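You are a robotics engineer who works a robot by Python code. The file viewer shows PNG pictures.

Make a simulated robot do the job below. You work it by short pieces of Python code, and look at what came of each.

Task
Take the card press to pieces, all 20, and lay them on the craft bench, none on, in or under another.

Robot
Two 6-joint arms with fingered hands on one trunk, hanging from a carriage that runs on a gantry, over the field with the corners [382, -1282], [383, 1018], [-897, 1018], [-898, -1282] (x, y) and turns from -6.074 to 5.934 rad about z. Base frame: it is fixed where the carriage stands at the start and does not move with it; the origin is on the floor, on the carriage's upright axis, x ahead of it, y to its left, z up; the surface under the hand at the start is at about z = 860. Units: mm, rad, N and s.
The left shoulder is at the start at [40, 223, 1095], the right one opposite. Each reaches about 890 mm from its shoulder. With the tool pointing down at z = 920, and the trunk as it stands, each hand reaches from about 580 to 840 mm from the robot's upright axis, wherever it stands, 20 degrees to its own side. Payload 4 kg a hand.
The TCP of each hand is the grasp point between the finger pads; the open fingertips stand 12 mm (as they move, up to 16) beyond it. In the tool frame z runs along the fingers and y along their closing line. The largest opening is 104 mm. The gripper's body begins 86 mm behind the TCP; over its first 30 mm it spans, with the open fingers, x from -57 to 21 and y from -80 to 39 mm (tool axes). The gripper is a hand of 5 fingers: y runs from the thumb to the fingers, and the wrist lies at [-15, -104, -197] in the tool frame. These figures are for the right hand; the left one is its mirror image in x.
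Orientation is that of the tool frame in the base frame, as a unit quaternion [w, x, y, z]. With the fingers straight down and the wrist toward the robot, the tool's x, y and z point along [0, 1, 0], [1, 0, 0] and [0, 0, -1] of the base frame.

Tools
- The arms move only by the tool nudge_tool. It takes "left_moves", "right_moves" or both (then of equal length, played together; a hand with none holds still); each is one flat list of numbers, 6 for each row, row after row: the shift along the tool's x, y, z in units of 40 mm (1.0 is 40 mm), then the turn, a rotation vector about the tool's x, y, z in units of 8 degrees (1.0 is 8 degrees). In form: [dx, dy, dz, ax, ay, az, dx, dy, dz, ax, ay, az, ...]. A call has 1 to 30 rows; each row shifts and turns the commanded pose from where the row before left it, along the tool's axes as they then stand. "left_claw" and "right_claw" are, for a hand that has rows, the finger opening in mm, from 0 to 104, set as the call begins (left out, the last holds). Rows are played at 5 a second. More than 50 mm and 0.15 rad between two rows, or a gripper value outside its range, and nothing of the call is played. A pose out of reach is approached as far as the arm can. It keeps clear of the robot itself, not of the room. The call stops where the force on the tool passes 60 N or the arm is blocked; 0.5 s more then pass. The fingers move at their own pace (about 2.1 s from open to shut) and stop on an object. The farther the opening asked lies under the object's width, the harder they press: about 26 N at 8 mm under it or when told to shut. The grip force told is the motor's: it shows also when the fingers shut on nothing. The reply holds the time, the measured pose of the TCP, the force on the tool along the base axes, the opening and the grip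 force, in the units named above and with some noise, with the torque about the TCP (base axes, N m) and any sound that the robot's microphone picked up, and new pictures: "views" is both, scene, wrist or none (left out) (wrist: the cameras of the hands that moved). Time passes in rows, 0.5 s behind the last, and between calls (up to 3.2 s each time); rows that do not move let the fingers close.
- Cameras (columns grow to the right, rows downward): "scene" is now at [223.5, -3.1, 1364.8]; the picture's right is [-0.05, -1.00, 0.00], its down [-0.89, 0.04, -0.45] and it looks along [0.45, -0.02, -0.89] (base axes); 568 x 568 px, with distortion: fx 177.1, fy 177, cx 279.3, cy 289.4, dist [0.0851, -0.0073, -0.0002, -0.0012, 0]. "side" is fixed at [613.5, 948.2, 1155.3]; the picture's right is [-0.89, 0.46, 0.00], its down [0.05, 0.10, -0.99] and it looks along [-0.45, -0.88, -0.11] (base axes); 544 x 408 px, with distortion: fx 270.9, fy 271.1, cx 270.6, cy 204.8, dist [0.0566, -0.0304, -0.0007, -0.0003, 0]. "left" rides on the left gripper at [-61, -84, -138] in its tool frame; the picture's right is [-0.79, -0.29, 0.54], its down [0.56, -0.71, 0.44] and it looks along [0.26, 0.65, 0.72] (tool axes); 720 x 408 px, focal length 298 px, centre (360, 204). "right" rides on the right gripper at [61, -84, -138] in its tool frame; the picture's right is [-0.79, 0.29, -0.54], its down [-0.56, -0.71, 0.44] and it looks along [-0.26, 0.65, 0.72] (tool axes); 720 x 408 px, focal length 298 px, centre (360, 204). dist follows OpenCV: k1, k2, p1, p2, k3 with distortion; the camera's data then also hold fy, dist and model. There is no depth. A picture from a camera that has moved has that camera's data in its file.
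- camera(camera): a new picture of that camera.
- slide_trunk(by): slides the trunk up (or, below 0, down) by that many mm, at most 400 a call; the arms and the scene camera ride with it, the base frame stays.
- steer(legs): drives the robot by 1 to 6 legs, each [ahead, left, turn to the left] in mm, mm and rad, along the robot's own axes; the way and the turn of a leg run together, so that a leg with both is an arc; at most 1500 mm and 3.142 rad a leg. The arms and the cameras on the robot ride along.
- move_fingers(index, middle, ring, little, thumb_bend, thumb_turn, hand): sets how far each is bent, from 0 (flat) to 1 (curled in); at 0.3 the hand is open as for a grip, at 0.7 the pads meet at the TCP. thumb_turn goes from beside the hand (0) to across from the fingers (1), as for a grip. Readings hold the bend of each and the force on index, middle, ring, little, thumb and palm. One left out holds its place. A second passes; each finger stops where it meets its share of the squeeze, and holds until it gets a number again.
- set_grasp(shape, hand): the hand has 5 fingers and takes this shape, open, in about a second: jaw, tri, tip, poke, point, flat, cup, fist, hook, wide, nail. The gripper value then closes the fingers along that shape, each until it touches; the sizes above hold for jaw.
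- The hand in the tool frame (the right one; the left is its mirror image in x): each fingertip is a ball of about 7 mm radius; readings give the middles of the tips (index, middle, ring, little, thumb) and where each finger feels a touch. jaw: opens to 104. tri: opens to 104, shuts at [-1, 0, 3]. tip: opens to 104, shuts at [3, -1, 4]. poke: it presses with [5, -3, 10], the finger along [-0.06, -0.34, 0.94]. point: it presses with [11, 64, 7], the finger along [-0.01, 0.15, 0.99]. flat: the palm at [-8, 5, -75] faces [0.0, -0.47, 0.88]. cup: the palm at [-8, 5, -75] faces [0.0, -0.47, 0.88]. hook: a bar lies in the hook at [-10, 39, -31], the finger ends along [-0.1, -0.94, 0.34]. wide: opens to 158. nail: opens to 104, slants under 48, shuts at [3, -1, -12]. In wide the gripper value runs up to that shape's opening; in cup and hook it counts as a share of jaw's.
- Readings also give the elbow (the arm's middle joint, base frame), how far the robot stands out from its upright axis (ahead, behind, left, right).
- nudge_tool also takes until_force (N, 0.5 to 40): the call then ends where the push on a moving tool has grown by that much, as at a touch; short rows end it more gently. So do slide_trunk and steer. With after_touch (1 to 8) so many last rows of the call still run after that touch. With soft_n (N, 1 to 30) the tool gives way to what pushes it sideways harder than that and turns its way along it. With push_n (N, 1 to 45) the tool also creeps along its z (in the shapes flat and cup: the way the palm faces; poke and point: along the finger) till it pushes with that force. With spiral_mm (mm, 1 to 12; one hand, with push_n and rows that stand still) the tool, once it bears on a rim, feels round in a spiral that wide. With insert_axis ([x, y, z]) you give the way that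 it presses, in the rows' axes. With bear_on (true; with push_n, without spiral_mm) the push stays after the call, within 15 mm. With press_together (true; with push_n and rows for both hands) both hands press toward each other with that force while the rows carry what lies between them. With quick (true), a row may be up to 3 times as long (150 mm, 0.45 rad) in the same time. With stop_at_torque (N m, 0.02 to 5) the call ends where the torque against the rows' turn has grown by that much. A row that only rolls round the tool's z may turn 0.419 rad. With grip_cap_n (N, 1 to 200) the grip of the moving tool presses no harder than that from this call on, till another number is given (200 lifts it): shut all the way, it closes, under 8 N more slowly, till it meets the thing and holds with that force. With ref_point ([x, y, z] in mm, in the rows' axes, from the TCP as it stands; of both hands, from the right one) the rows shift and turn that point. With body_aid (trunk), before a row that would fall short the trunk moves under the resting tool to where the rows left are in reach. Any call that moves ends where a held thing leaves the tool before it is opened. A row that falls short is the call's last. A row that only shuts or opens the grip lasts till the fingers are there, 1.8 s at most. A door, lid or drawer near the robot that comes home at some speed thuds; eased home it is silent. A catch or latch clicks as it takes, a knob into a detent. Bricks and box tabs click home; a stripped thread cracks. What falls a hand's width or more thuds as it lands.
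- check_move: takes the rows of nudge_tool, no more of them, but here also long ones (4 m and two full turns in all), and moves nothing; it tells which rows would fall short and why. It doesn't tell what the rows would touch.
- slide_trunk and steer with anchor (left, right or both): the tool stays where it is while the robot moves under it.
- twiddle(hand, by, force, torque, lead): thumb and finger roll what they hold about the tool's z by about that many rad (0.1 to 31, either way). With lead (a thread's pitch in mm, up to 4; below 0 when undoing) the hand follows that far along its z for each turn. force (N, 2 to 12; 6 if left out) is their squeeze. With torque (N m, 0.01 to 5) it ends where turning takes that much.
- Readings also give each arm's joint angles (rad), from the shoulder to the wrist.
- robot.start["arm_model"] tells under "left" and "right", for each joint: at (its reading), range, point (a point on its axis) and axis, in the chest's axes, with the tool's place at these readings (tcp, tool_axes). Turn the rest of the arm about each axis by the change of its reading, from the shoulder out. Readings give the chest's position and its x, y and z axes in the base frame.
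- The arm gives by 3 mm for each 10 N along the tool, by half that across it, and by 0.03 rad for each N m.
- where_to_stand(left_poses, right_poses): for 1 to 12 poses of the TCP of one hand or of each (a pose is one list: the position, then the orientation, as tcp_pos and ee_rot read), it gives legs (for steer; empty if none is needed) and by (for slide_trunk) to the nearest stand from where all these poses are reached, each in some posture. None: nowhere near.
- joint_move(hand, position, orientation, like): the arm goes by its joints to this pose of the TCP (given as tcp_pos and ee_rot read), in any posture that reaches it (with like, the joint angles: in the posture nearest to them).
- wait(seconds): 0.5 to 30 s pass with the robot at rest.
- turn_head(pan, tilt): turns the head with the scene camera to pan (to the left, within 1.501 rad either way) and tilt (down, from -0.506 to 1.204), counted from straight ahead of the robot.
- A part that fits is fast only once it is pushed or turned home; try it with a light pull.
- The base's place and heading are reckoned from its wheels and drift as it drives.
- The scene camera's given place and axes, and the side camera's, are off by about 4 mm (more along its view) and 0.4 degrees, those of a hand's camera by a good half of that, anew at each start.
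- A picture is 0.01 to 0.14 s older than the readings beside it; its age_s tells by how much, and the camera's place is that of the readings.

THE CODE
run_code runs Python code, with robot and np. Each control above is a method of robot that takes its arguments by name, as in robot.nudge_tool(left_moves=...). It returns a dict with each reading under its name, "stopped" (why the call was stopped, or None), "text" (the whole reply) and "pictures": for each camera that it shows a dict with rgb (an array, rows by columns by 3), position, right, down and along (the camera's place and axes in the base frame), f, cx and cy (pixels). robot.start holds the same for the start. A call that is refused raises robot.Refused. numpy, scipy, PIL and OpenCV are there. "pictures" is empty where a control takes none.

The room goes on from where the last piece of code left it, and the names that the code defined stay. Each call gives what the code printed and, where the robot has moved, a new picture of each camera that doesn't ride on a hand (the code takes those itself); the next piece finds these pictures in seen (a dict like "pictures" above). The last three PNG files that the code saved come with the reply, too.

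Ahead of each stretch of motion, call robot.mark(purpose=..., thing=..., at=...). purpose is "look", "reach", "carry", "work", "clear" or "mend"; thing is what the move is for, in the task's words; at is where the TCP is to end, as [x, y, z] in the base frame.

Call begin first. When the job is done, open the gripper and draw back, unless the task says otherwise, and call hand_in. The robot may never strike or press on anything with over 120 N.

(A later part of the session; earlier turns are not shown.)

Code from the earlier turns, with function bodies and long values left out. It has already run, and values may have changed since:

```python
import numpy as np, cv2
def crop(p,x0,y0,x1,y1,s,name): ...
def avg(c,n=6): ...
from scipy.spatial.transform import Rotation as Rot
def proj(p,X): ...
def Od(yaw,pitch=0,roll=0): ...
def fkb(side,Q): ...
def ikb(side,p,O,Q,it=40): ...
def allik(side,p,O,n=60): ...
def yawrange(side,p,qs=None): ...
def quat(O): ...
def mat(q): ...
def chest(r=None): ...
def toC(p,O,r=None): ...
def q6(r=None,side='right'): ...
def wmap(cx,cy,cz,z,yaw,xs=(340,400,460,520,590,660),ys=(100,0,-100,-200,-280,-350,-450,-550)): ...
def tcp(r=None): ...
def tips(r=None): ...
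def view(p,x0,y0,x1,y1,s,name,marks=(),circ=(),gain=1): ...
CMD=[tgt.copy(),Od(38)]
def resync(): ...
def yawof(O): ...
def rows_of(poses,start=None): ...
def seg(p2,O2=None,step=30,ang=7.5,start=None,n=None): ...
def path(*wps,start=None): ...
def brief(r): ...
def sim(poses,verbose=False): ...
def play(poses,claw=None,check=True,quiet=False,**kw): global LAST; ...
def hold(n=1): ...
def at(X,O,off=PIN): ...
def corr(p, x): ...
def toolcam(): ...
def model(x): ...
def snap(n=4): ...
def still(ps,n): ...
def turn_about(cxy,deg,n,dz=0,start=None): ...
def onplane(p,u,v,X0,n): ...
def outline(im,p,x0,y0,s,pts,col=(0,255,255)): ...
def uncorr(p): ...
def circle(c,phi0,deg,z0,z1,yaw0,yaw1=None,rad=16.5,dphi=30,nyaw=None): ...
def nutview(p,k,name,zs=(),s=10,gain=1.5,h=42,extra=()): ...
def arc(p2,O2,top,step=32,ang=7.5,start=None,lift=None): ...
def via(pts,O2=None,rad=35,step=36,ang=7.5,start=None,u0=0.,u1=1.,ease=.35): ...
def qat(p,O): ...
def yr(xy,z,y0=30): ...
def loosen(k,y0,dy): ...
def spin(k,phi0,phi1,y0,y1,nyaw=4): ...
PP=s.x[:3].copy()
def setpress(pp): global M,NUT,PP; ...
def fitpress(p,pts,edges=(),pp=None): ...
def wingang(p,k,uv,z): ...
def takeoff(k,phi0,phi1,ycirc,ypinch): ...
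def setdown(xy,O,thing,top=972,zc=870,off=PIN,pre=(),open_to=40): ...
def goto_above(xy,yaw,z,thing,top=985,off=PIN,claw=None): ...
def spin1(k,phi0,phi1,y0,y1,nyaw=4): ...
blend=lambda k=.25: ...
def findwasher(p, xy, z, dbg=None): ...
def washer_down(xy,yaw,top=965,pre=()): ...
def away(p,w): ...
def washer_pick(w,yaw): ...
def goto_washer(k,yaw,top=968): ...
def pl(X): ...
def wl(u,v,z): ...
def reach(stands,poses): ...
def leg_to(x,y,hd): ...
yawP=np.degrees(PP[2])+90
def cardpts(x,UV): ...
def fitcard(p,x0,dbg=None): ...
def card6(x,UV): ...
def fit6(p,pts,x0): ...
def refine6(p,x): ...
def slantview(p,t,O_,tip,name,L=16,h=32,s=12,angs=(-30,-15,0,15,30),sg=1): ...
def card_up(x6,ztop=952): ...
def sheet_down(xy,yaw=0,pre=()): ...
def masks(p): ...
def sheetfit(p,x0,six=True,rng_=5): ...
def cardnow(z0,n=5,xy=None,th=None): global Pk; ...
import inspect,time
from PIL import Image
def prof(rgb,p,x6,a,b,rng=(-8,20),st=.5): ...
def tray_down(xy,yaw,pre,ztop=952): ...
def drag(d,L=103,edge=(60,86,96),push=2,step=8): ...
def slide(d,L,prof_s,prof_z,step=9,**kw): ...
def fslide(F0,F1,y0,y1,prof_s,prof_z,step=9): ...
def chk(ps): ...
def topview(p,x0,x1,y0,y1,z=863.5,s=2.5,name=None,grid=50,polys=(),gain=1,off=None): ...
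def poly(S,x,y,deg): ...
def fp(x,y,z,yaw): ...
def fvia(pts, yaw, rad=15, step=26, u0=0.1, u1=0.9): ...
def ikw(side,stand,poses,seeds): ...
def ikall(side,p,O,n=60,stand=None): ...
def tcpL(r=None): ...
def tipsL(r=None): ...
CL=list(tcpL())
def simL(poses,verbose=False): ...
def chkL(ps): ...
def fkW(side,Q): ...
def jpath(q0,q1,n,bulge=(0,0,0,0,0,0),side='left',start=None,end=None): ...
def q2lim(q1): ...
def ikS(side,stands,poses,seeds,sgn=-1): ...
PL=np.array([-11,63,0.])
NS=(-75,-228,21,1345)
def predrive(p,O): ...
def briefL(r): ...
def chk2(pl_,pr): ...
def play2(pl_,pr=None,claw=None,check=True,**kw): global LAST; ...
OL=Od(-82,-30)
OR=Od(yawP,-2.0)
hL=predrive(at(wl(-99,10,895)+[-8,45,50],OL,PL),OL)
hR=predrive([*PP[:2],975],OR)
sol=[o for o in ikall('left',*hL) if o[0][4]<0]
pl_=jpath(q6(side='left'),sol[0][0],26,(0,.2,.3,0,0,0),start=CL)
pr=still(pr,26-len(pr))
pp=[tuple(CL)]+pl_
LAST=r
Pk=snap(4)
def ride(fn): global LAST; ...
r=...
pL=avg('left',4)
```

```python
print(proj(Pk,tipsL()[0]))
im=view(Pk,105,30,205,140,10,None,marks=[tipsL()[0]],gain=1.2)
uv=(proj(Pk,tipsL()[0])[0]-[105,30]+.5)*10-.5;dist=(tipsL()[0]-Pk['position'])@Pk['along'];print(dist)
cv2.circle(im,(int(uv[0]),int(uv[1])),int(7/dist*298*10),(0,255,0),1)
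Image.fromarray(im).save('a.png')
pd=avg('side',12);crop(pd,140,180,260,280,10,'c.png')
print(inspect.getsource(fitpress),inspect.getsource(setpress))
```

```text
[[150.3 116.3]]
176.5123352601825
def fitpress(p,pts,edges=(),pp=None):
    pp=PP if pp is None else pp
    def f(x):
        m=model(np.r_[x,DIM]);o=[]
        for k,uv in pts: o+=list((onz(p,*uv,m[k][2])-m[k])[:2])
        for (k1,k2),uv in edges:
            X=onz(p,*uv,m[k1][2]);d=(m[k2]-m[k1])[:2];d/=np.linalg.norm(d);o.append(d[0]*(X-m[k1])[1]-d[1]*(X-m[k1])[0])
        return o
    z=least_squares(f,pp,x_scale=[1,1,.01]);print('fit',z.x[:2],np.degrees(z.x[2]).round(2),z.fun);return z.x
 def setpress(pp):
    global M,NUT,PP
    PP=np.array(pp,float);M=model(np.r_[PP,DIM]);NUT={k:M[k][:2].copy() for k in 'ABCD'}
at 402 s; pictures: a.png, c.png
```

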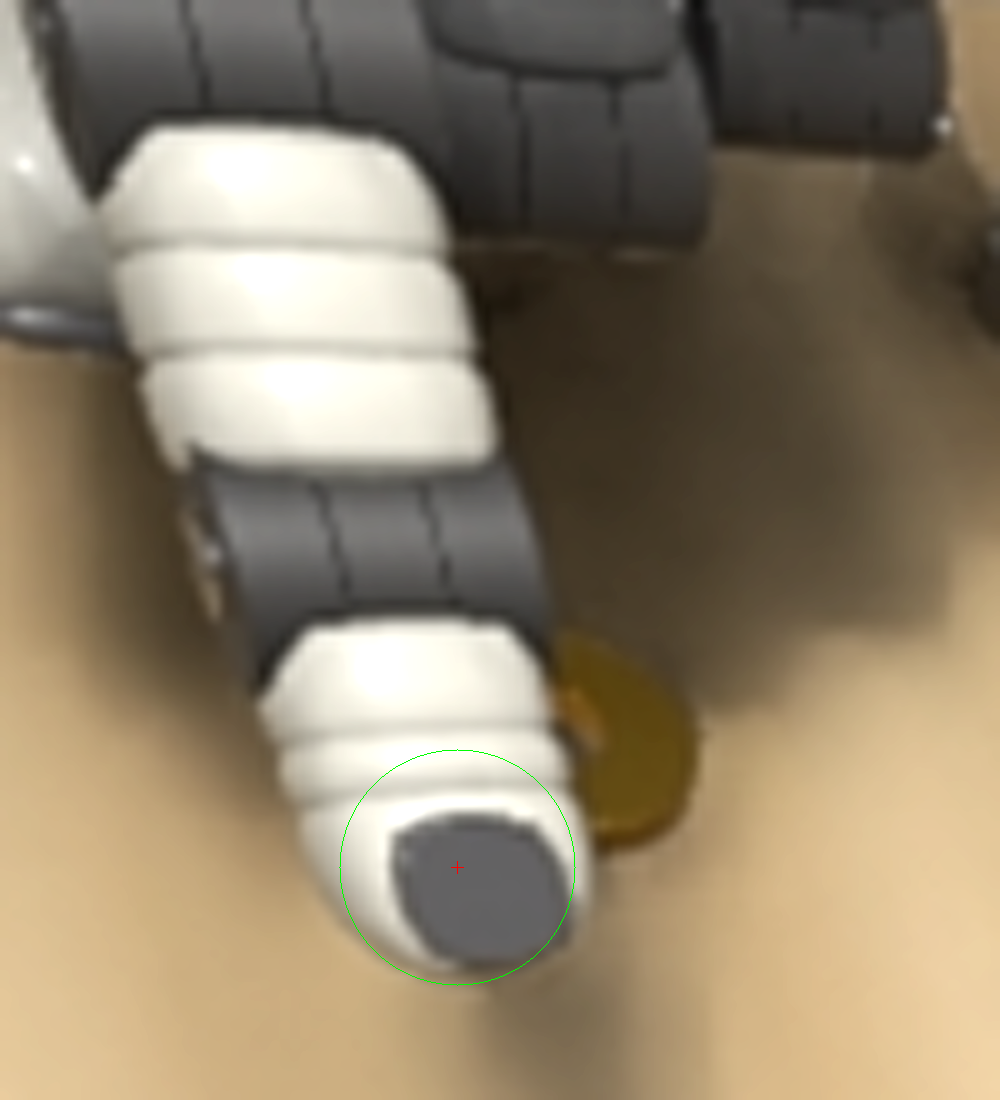

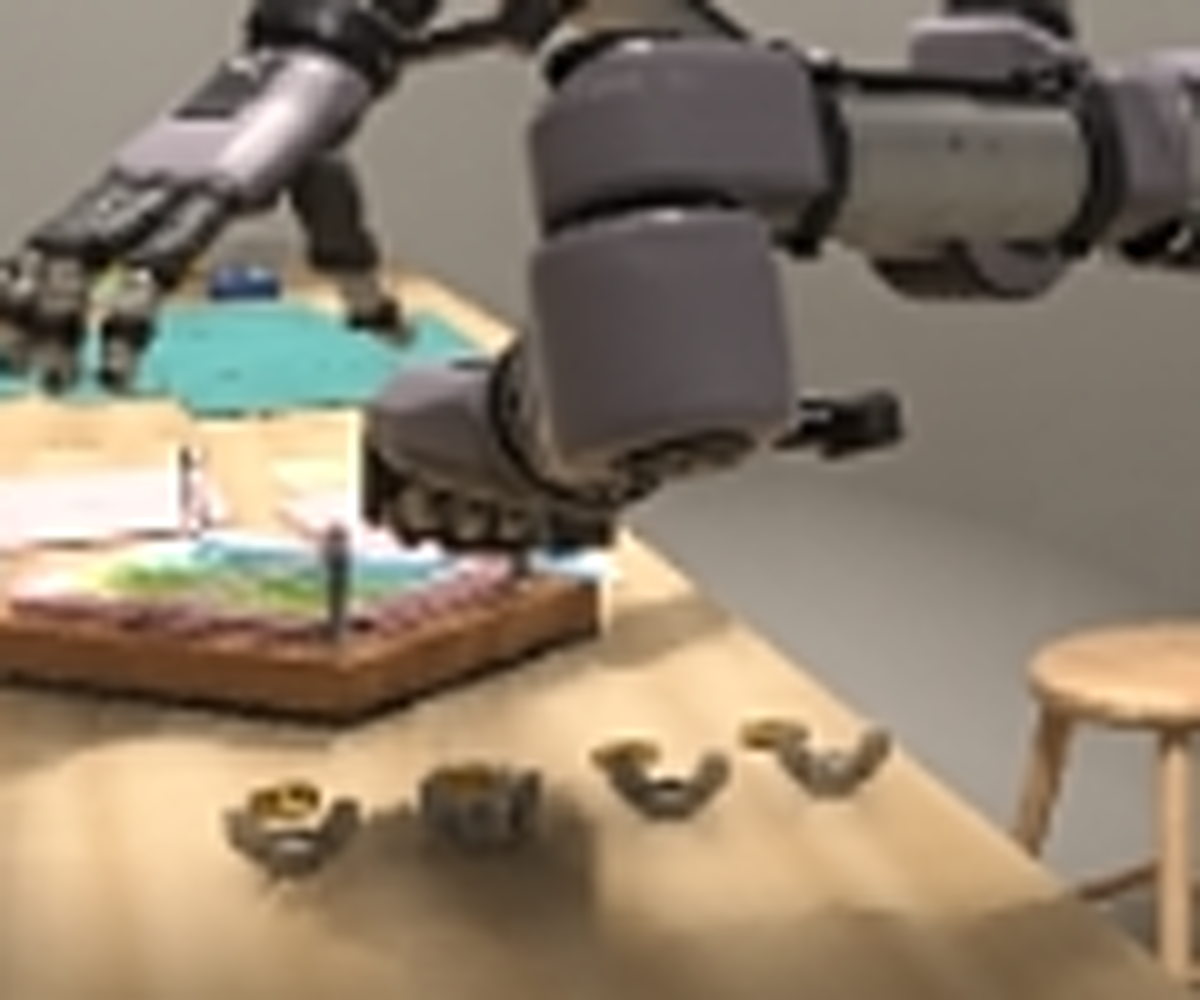

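```python
blend(.8);CL[0]=CL[0]+.6*(tcpL()[0]-CL[0])
PL=np.array(LAST['left_fingertips'][0]);print(PL)
OR=Od(40.4,-2.0);tR=wl(1.5,-.3,897.5)
pr=via([[*tR[:2],930],tR],OR,step=12,ease=.7)
tL=at(wl(-86,5,908),OL,PL)
pl_=via([at(wl(-96,10,930),OL,PL),tL],OL,step=11,ease=.7,start=tuple(CL))
print(len(pr),len(pl_))
robot.mark(purpose='reach',thing='pink sheet 3 with two cards',at=tR.tolist())
r=play2(pl_,pr,claw=138)
print(pl(tipsL()[0]),[pl(t) for t in tips()[[0,1,4]]])
x6,e=cardnow(898,n=8)
view(Pk,0,0,720,408,2,'a.png',marks=[tipsL()[0],[*tipsL()[0][:2],898.4]]);
```

```text
[-10.8  59.3   1.5]
9 10
t 404.7 stop: None | tcp [ 489.2 -236.2  896.9] yaw 40.3 d [-0.5  0.9 -0.6] | F [-0.2, -0.5, -0.5] T [0.01, 0.02, 0.0] | w 138.3 g 0.0 ff [0.0, 0.0, 0.0, 0.0, 0.0, 0.1]
   > left joints allow a turn about the tool's z of: [0.175, -0.349]
   > right joints allow a turn about the tool's z of: [0.349, -1.571]
   L tcp [ 438.9 -114.7  879.7] d [-1.1 -0.5  0.1] F [0.4, -0.6, 0.5] ff [0.1, 0.1, 0.1, 0.1, 0.0, 0.0] touch None
[-86.3   4.1 908.2] [array([-11.9,  74.8, 906.3]), array([ 10.7,  75. , 905.7]), array([  0.2, -76.7, 903.2])]
sheet [  3.1  -0.4 897.9] [-49.73, -0.19, -0.57] 147 0.11 tool c/far/near [[-2.5, -0.2, -1.0], [-2.6, 61.7, 1.1], [-2.5, -62.2, -3.2]]
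at 405 s; pictures: scene, side, a.png
```

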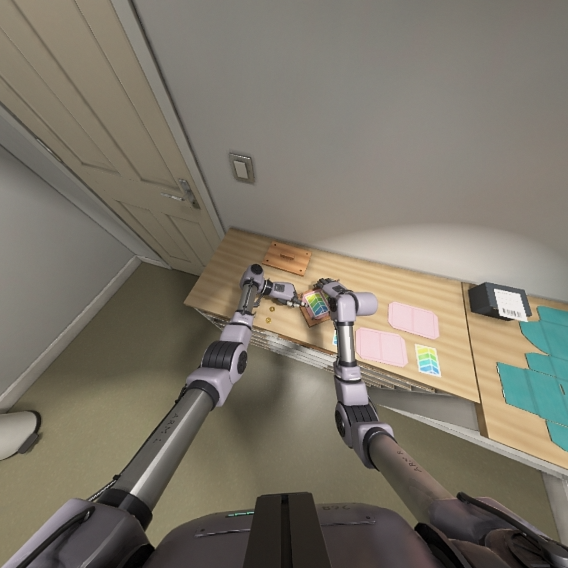

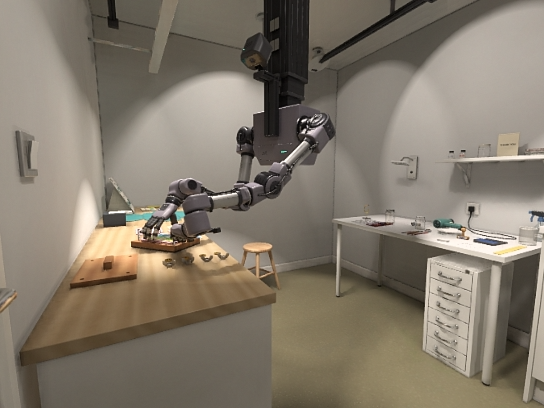

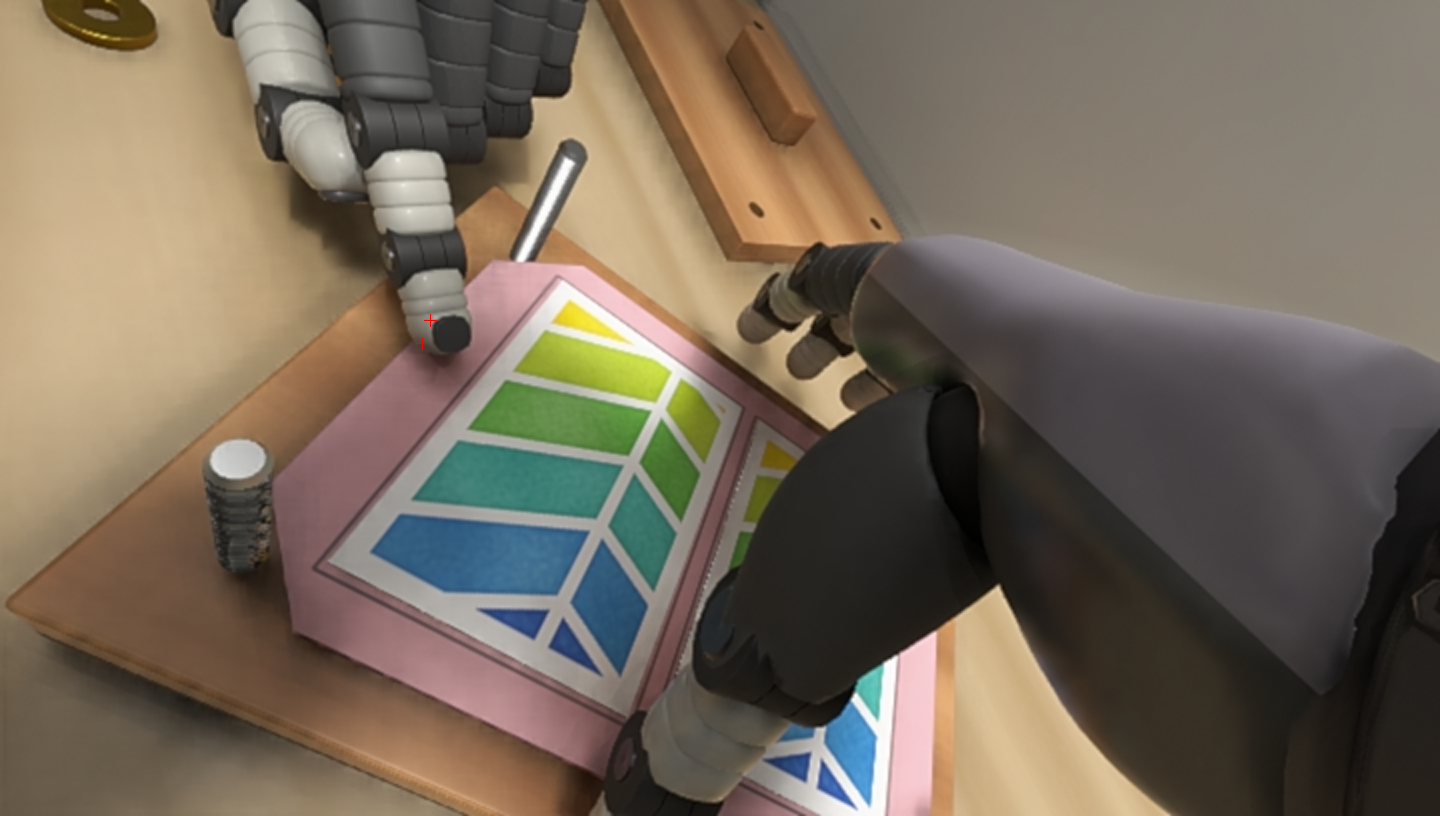

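```python
du=wl(1,0,0)-wl(0,0,0);dv=wl(0,1,0)-wl(0,0,0)
robot.mark(purpose='work',thing='pink sheet 3 (tip it up by its margin)',at=(CL[0]+[0,0,-10]).tolist())
pr=path((CMD[0]+du*2+dv*.8+[0,0,-4],None,1.5))
pl_=path((CL[0]+du*.5+[0,0,-5],None,5),(CL[0]+du*.5+[0,0,-10.5],None,1.5),start=tuple(CL))
r=play2(pl_,pr)
print(LAST['left_fingertips'][0],pl(tipsL()[0]),[pl(t) for t in tips()[[0,1,4]]])
x6,e=cardnow(901,n=8)
view(Pk,0,0,720,408,2,'a.png');
```

```text
t 406.5 stop: None | tcp [ 490.3 -236.5  892.4] yaw 40.3 d [-1.3  1.6 -1.1] | F [-0.3, -0.7, 0.4] T [-0.07, -0.02, 0.01] | w 138.3 g 0.1 ff [0.0, 0.1, 0.0, 0.0, 0.0, 0.0]
   > left joints allow a turn about the tool's z of: [0.0, -0.349]
   > right joints allow a turn about the tool's z of: [0.349, -1.571]
   L tcp [ 440.5 -113.5  869. ] d [ 0.2  1.1 -0.1] F [-0.3, 0.1, 0.0] ff [0.0, 0.0, 0.0, 0.1, 0.1, 0.0] touch None
[-12.4, 65.8, -3.3] [-84.3   3.  904.9] [array([-10.9,  75.4, 901.8]), array([ 11.7,  75.7, 901.2]), array([  1.1, -76. , 898.7])]
sheet [  1.7  -1.3 899.4] [-49.54, -0.18, -0.65] 142 0.19 tool c/far/near [[-0.2, -1.6, -7.1], [-0.0, 60.3, -4.9], [-0.3, -63.6, -9.3]]
at 407 s; pictures: scene, side, a.png
```

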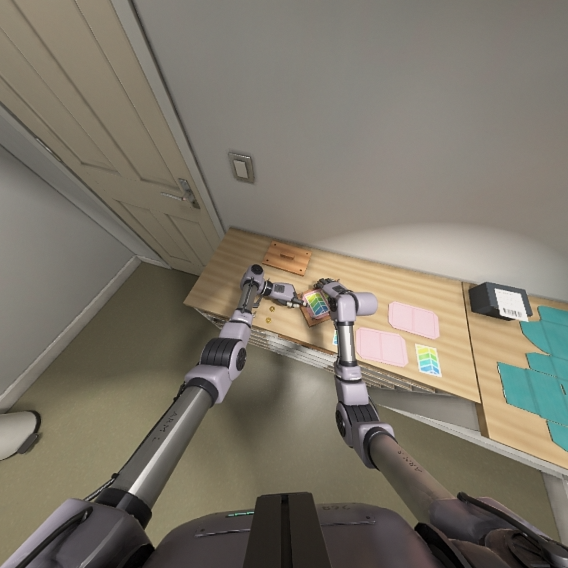

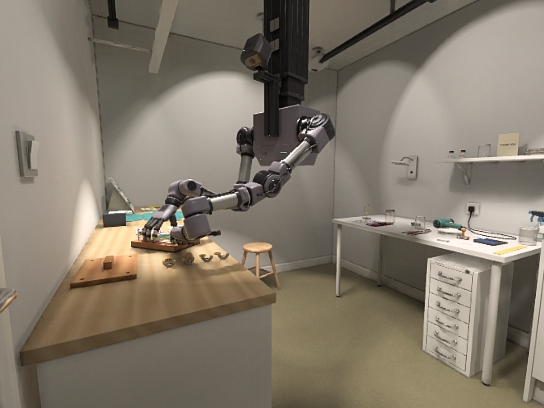

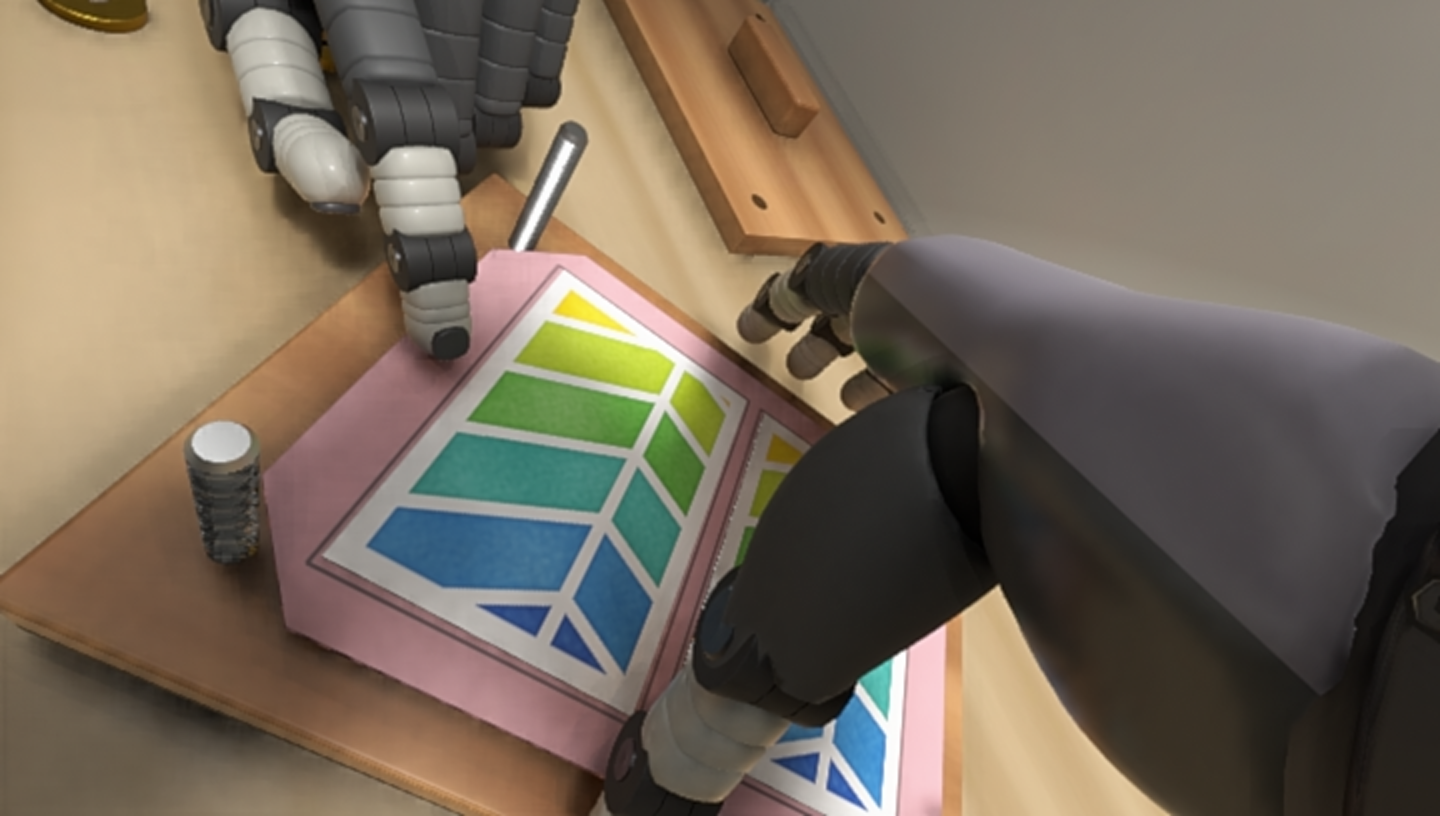

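```python
for z0 in (896,898): x6,e=cardnow(z0,n=8,xy=wl(2.5,-.8,0)[:2])
print(LAST['left_bend'],LAST['left_fingertips'],LAST['left_width'],LAST['left_finger_force'],LAST['left_wrist_torque'])
Pk=snap(12);im=view(Pk,130,20,290,200,6,None,marks=[tipsL()[0],[*tipsL()[0][:2],898.4]],gain=1.3)
Image.fromarray(im).save('a.png')
pL=avg('left',8);view(pL,260,110,500,300,5,'b.png',marks=[tipsL()[0]],gain=1.3);
```

```text
sheet [ 489.1 -237.9  899.4] [-49.55, -0.18, -0.65] 142 0.19 tool c/far/near [[-0.2, -1.6, -7.1], [-0.0, 60.3, -4.9], [-0.3, -63.6, -9.3]]
sheet [ 489.1 -237.9  899.4] [-49.55, -0.18, -0.64] 142 0.19 tool c/far/near [[-0.2, -1.6, -7.1], [-0.0, 60.3, -4.9], [-0.3, -63.6, -9.3]]
[0.27, 1.0, 1.0, 1.0, 0.98, 0.87] [[-12.4, 65.8, -3.3], [10.4, -7.5, -56.8], [26.7, -9.6, -62.4], [41.9, -11.3, -67.0], [-17.4, 31.0, -26.9]] 95.9 0.0 [0.01, 0.0, 0.0]
at 407 s; pictures: a.png, b.png
```

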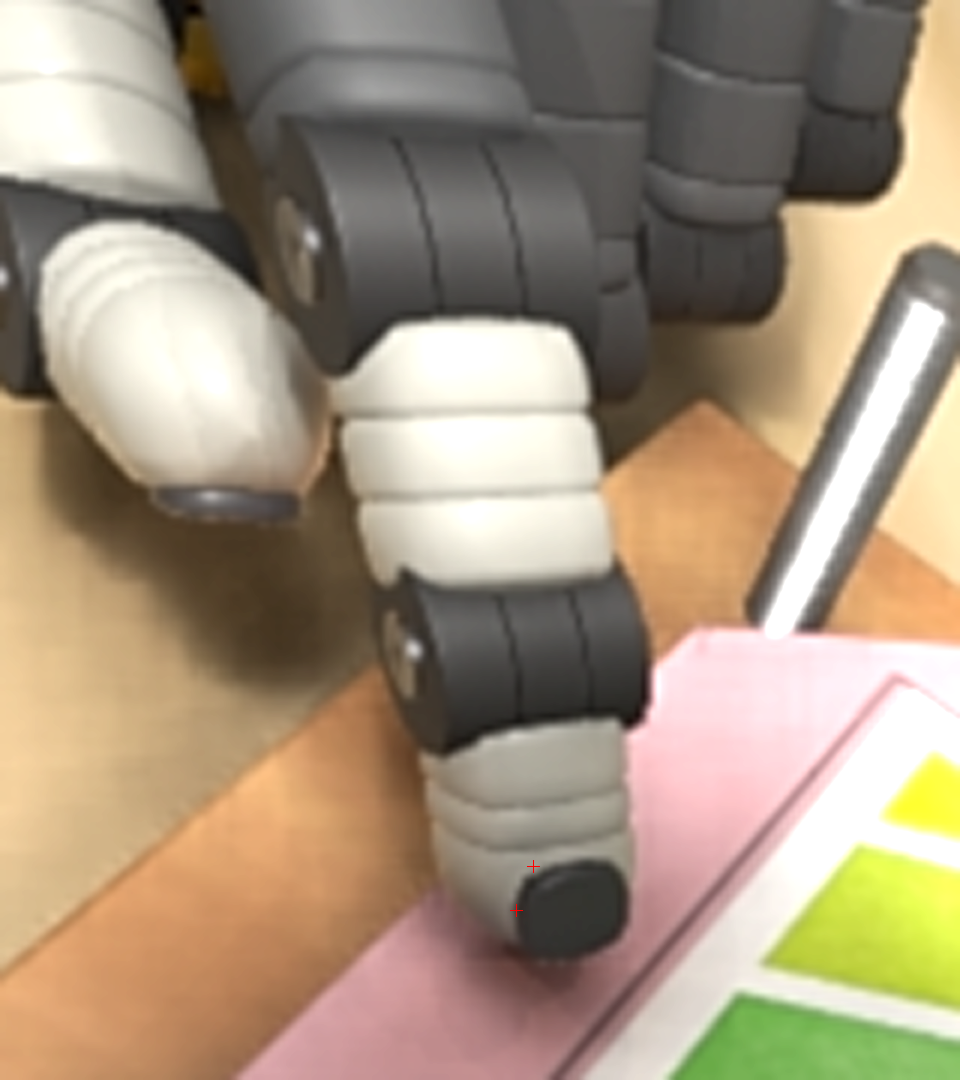

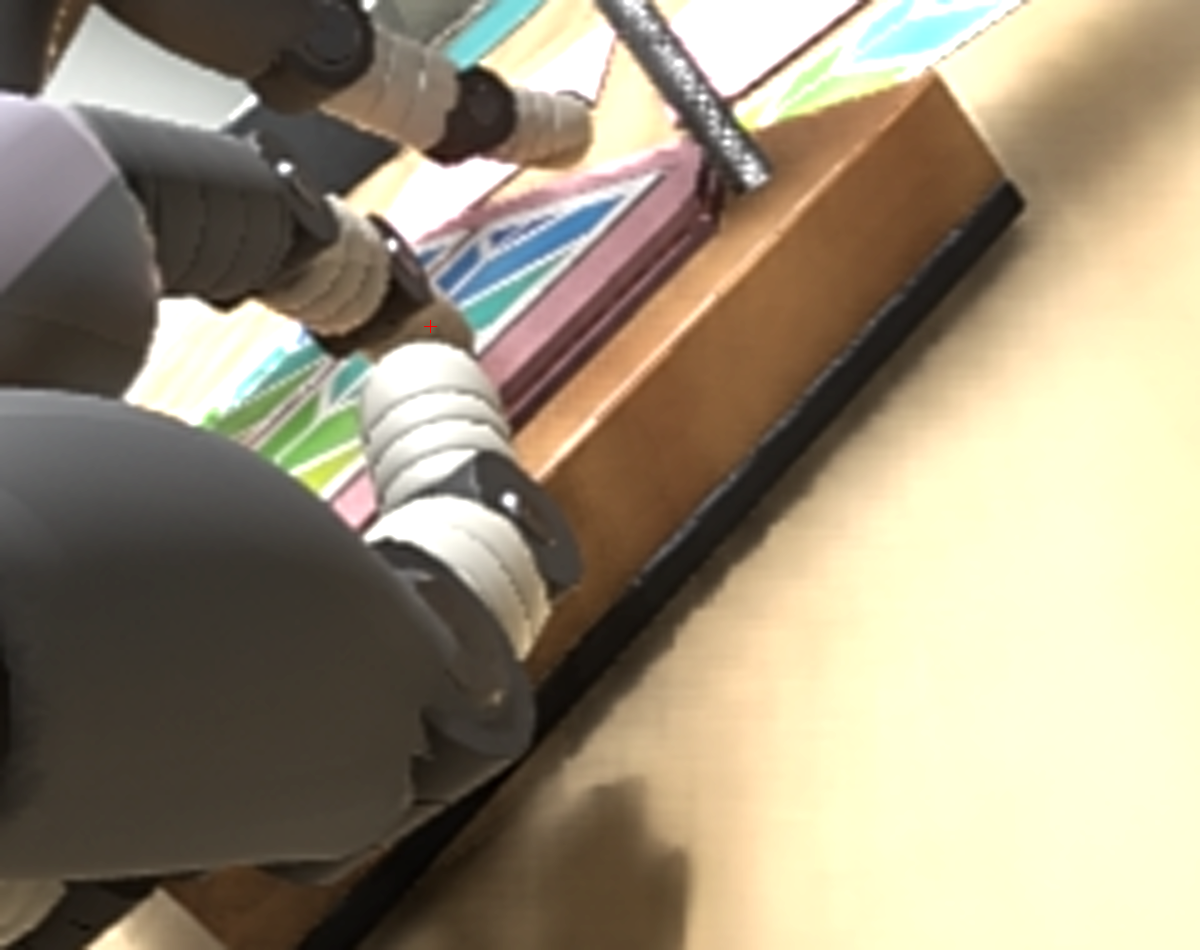

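```python
r=robot.wait(seconds=1.0);LAST=r;briefL(r)
print(r['left_bend'],r['left_fingertips'],pl(tipsL()[0]),r.get('left_mean force'))
P1=Pk;x6,e=cardnow(898,n=10)
Image.fromarray(np.hstack([view(P1,150,20,270,200,5,None,gain=1.3),view(Pk,150,20,270,200,5,None,gain=1.3)])).save('a.png')
print({k:v for k,v in robot.start.items() if k not in('pictures','text','arm_model') and 'left' in k})
```

```text
L tcp [ 440.6 -113.7  869.3] d [0.3 0.9 0.2] F [0.0, 0.0, 0.7] ff [0.3, 0.0, 0.0, 0.0, 0.0, 0.0] touch None
[0.29, 1.0, 1.0, 1.0, 0.98, 0.87] [[-11.8, 63.3, -0.3], [10.4, -7.5, -56.8], [26.7, -9.6, -62.4], [41.9, -11.3, -67.0], [-17.4, 31.0, -26.9]] [-84.3   3.8 901.3] [0.02, 0.01, 0.42]
sheet [  1.7  -1.4 899.3] [-49.57, -0.19, -0.67] 142 0.19 tool c/far/near [[-0.2, -1.7, -7.0], [-0.1, 60.2, -4.7], [-0.3, -63.7, -9.2]]
{'left_tcp_pos': [619.8, 51.1, 1288.8], 'left_ee_rot': [0.001, 0.707, 0.707, -0.001], 'left_ft_force': [-0.1, 0.6, -1.2], 'left_wrist_torque': [-0.02, 0.03, 0.01], 'left_width': 103.5, 'left_finger_force': 0.0, 'left_shape': 'jaw', 'left_bend': [0.3, 0.3, 0.3, 0.3, 0.3, 0.98], 'left_finger forces': [0.2, 0.0, 0.0, 0.0, 0.0, 0.0], 'left_fingertips': [[-10.6, 58.8, 3.4], [9.9, 58.9, 3.7], [31.5, 58.6, 0.2], [54.8, 55.7, -17.7], [-0.9, -58.8, 2.0]], 'left_joint angles': [1.911, -0.37, 0.0, 0.689, -0.117, -1.972, 0.309], 'left_elbow': [332.2, 97.3, 1232.3], 'trunk travel left (down, up)': [-428.0, 372.0]}
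at 408 s; pictures: scene, side, a.png
```

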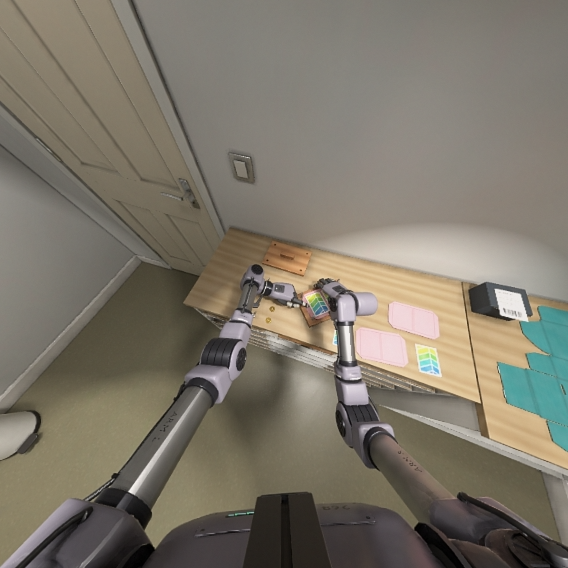

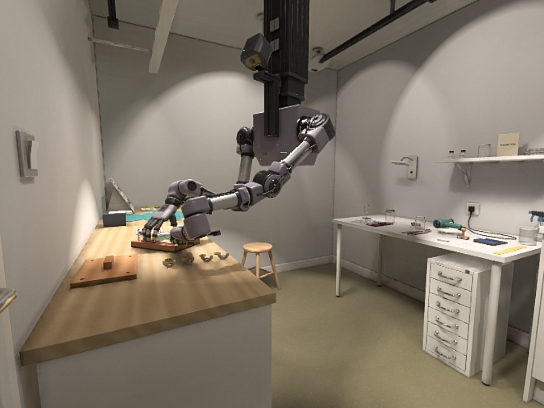

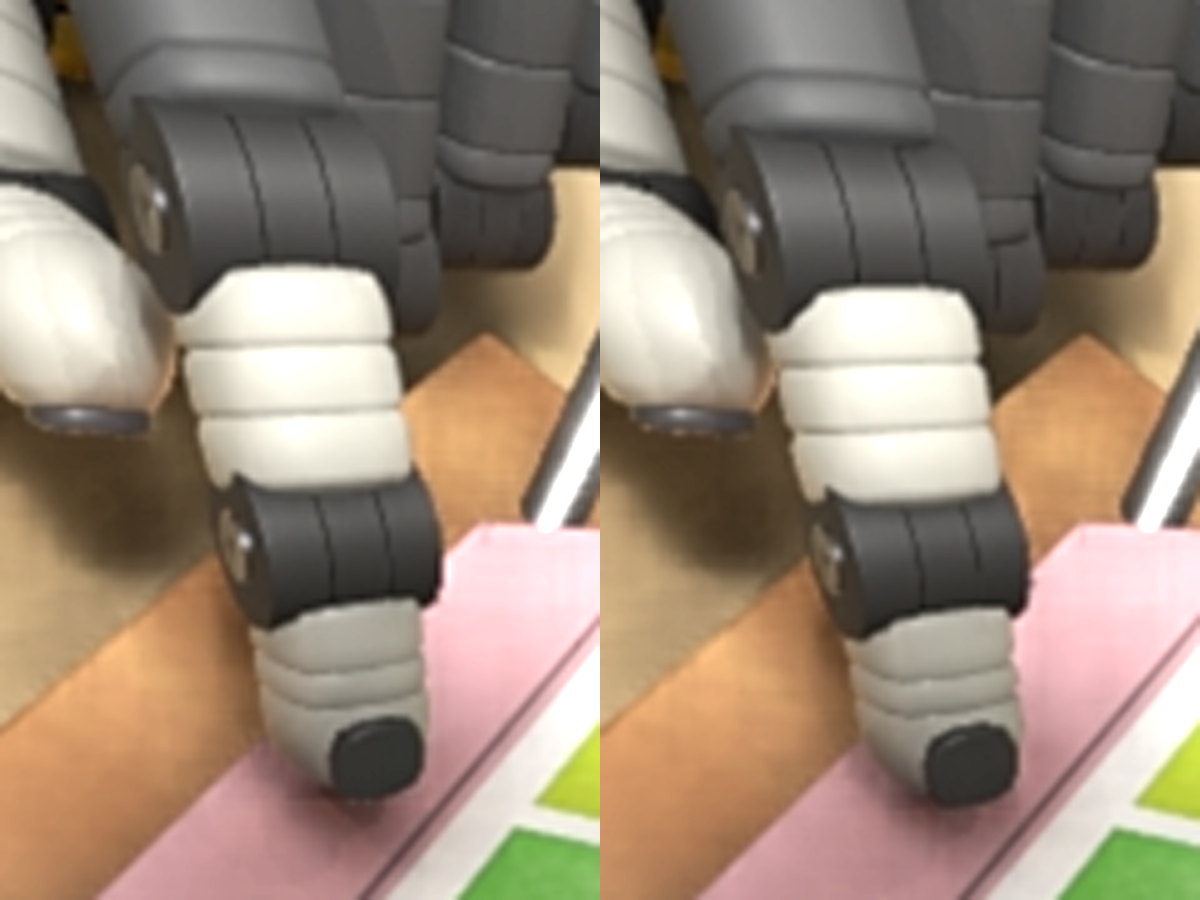

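```python
pl_=path((CL[0]+[0,0,-4.5],None,1.5),start=tuple(CL))
r=play2(pl_)
print(LAST['left_fingertips'][0],pl(tipsL()[0]))
x6,e=cardnow(901,n=8)
view(Pk,0,0,720,408,2,'a.png');
pL=avg('left',8);view(pL,260,110,500,300,5,'b.png',gain=1.3);
```

```text
t 408.6 stop: None | tcp [ 490.5 -236.2  892.4] yaw 40.3 d [-1.1  1.9 -1.1] | F [0.3, 0.0, 0.0] T [0.03, 0.0, -0.01] | w 138.3 g 0.1 ff [0.0, 0.0, 0.0, 0.0, 0.1, 0.0]
   > left joints allow a turn about the tool's z of: [0.0, -0.349]
   L tcp [ 440.1 -113.7  865.2] d [-0.2  0.9  0.6] F [0.0, 0.5, 3.8] ff [3.8, 0.0, 0.0, 0.0, 0.1, 0.1] touch [[-11.9, 62.9, 3.7], None, None, None, None]
[-12.2, 65.2, -1.0] [-84.    2.4 899.1]
sheet [  2.2  -1.7 903.9] [-49.48, -3.83, -0.61] 136 0.15 tool c/far/near [[-0.7, -2.3, -11.5], [-0.5, 59.7, -9.4], [-0.9, -64.2, -13.7]]
at 409 s; pictures: scene, side, a.png, b.png
```

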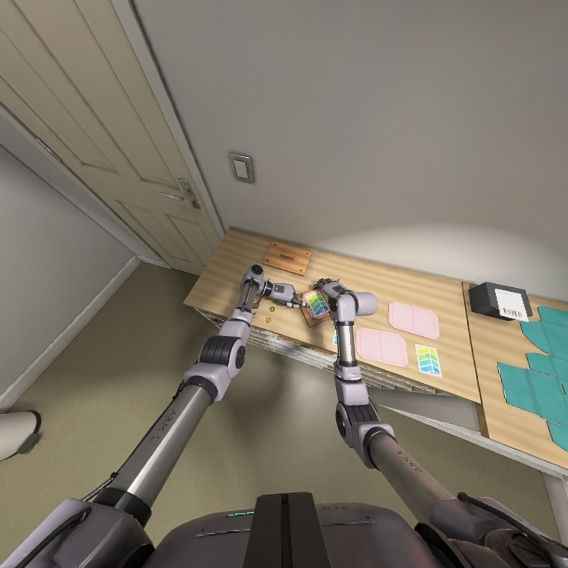

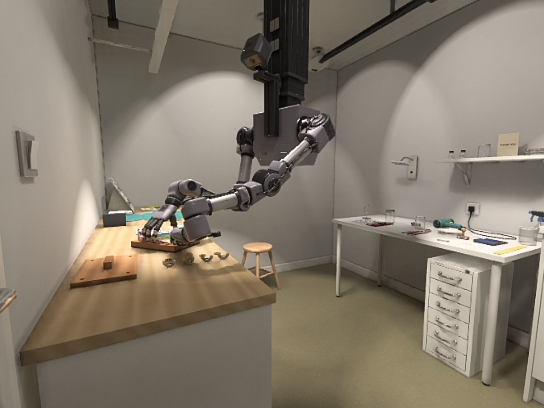

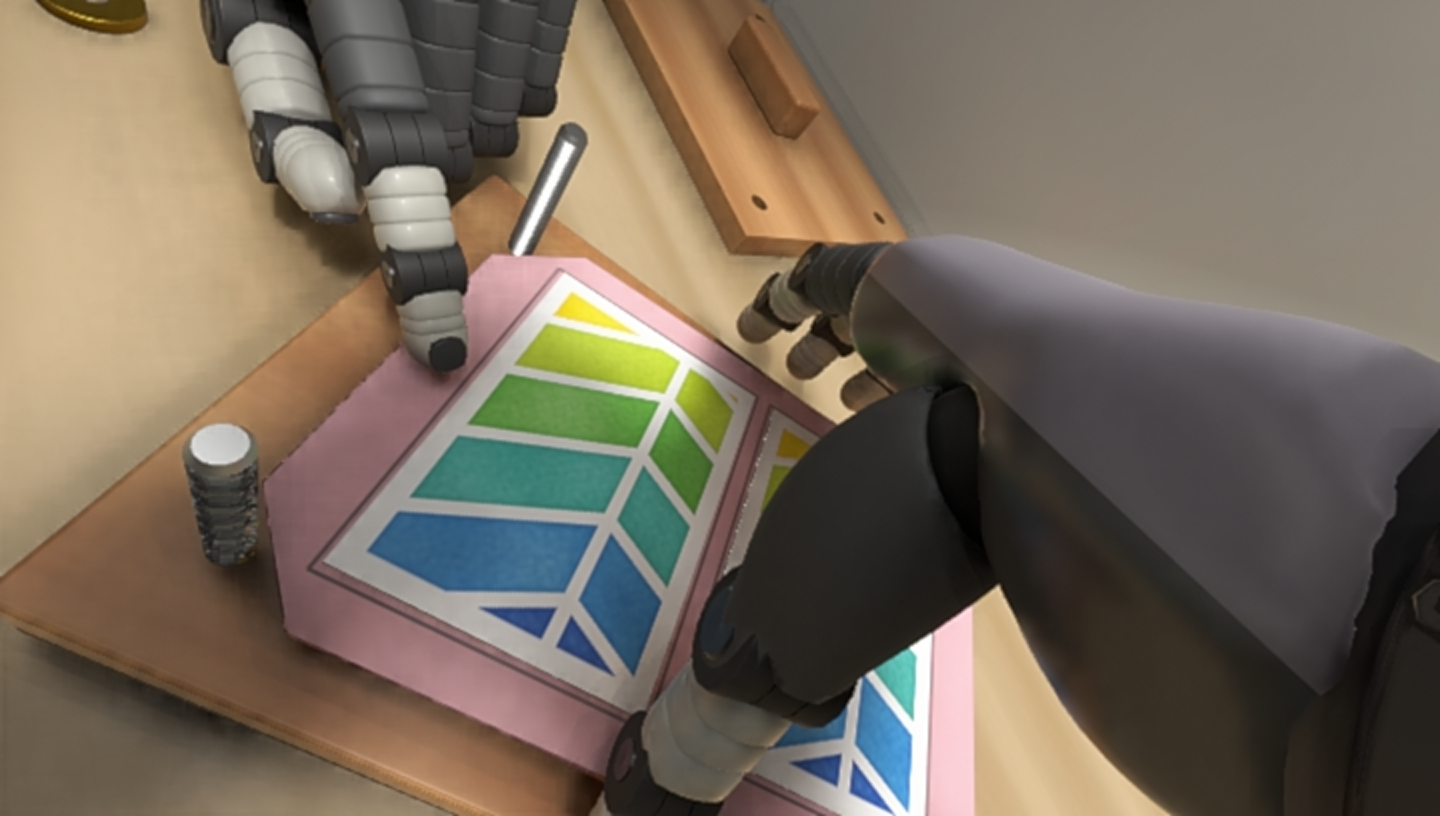

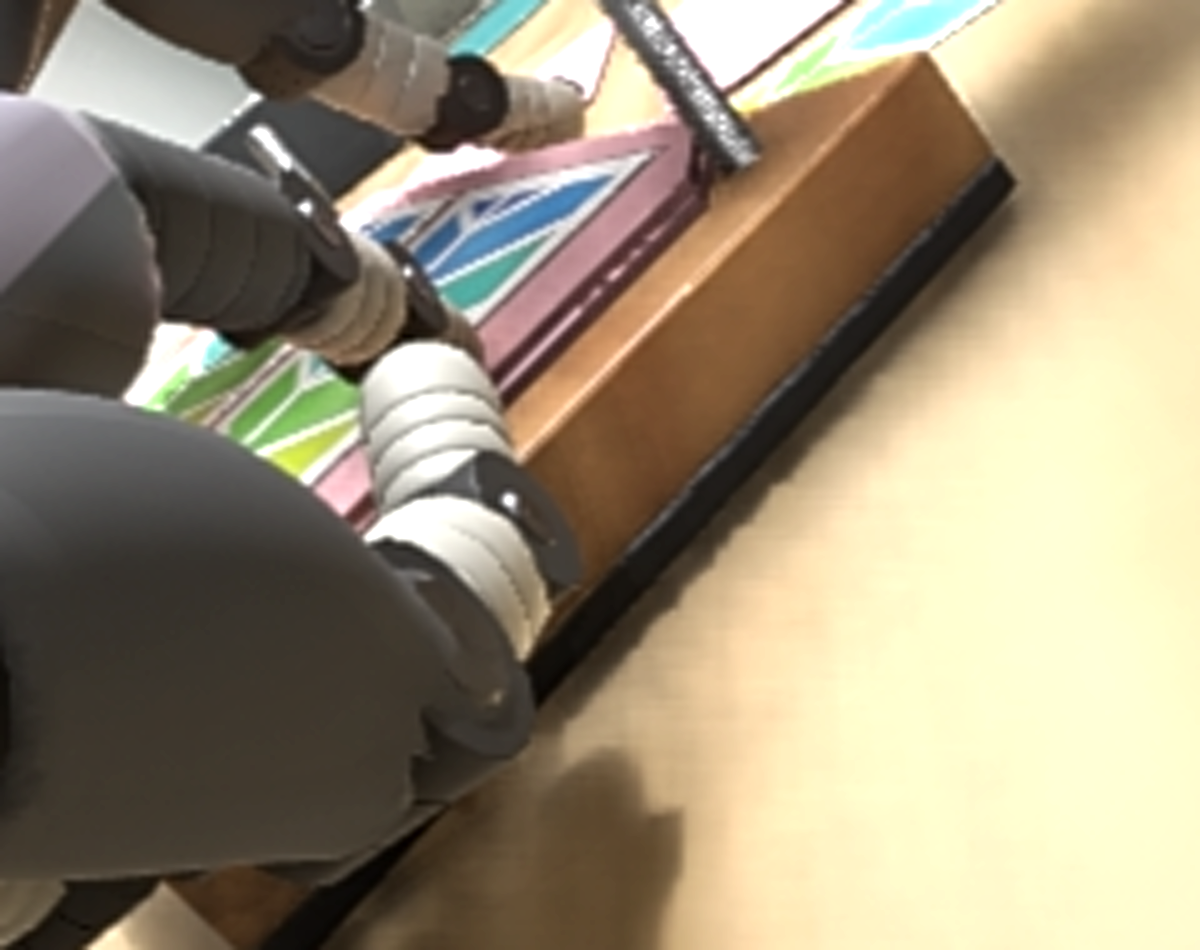

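```python
robot.mark(purpose='reach',thing='pink sheet 3 with two cards',at=CMD[0].tolist())
r=play(still(path((CMD[0]-dv*.5+[0,0,.6],None,5)),3),claw=123,grip_cap_n=4.5)
print(tips(),LAST['right_fingertips'])
x6,e=cardnow(903,n=6)
ff=r['right_finger forces']
if ff[4]>1.5 and ff[0]+ff[1]>1.5:
    robot.mark(purpose='carry',thing='pink sheet 3 with two cards',at=[*CMD[0][:2],903])
    Lc=CL[0].copy()
    pl_=[(Lc+[0,0,5],OL),(Lc+[0,0,12]-du*3,OL),(Lc+[0,0,20]-du*12+dv*4,OL),(Lc+[0,0,28]-du*25+dv*12,OL),(Lc+[0,0,33]-du*35+dv*20,OL),(Lc+[0,0,35]-du*40+dv*24,OL)]
    pr=hold(2)+path((CMD[0]+[0,0,2],None,1),(CMD[0]+[0,0,10],None,4))
    r=play2(pl_,pr)
    print(tips(),LAST['right_fingertips'])
    x6,e=cardnow(913,n=6)
view(Pk,0,0,720,408,2,'a.png');
pL=avg('left',6);view(pL,260,90,500,280,5,'b.png',gain=1.3);
```

```text
t 410.9 stop: None | tcp [ 491.5 -236.8  894.5] yaw 40.5 d [0.3 1.6 0.4] | F [-1.2, 0.3, 1.7] T [0.01, -0.01, 0.01] | w 124.7 g 4.3 ff [0.9, 1.1, 0.7, 0.1, 3.4, 0.0]
   > right_mean force: [-0.6, -0.56, 0.18]
   > right_touch: [[11.8, 60.5, -3.1], [-10.2, 61.5, -0.9], [-32.1, 62.7, -5.4], -, [0.3, -62.8, -6.1]]
   > right joints allow a turn about the tool's z of: [0.349, -1.571]
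[[ 535.6 -183.2  899.7]
 [ 548.5 -200.8  896.8]
 [ 563.8 -217.8  900.9]
 [ 572.5 -241.5  916.4]
 [ 439.1 -281.5  896. ]] [[12.2, 68.4, -3.4], [-9.6, 66.8, -0.8], [-32.4, 67.5, -5.0], [-55.9, 59.1, -21.0], [0.0, -68.8, -3.2]]
sheet [  1.9   0.6 903.4] [-49.15, -3.4, -0.71] 139 0.2 tool c/far/near [[0.7, -0.4, -9.0], [1.1, 61.5, -6.7], [0.4, -62.4, -11.2]]
t 412.4 stop: None | tcp [ 490.8 -237.4  903.4] yaw 40.2 d [-0.4  1.  -0.7] | F [0.4, 0.6, -0.4] T [0.02, -0.02, 0.03] | w 124.7 g 4.0 ff [1.2, 1.4, 0.4, 0.0, 3.1, 0.0]
   > right_touch: [[12.1, 62.6, -1.6], [-10.2, 62.4, -0.6], [-31.7, 62.1, -5.0], -, [0.0, -61.6, -6.0]]
   > left joints allow a turn about the tool's z of: [0.175, -0.524]
   > right joints allow a turn about the tool's z of: [0.349, -1.571]
   L tcp [430.  -66.6 899.7] d [-2.3  2.1  0.1] F [-0.3, 0.0, -0.4] ff [0.0, 0.0, 0.0, 0.1, 0.0, 0.0] touch None
[[ 535.1 -184.   908.4]
 [ 549.  -201.6  906.3]
 [ 563.2 -218.7  909.7]
 [ 567.9 -244.6  922.2]
 [ 438.2 -281.9  905. ]] [[12.2, 68.4, -3.4], [-10.2, 67.6, -1.5], [-32.4, 67.5, -5.0], [-55.1, 54.7, -18.0], [0.0, -68.8, -3.2]]
sheet [  1.1   0.5 913.5] [-49.31, -3.8, -0.81] 141 0.11 tool c/far/near [[1.4, 0.3, -10.0], [1.9, 62.3, -7.8], [1.0, -61.6, -12.3]]
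at 412 s; pictures: scene, side, a.png, b.png
```

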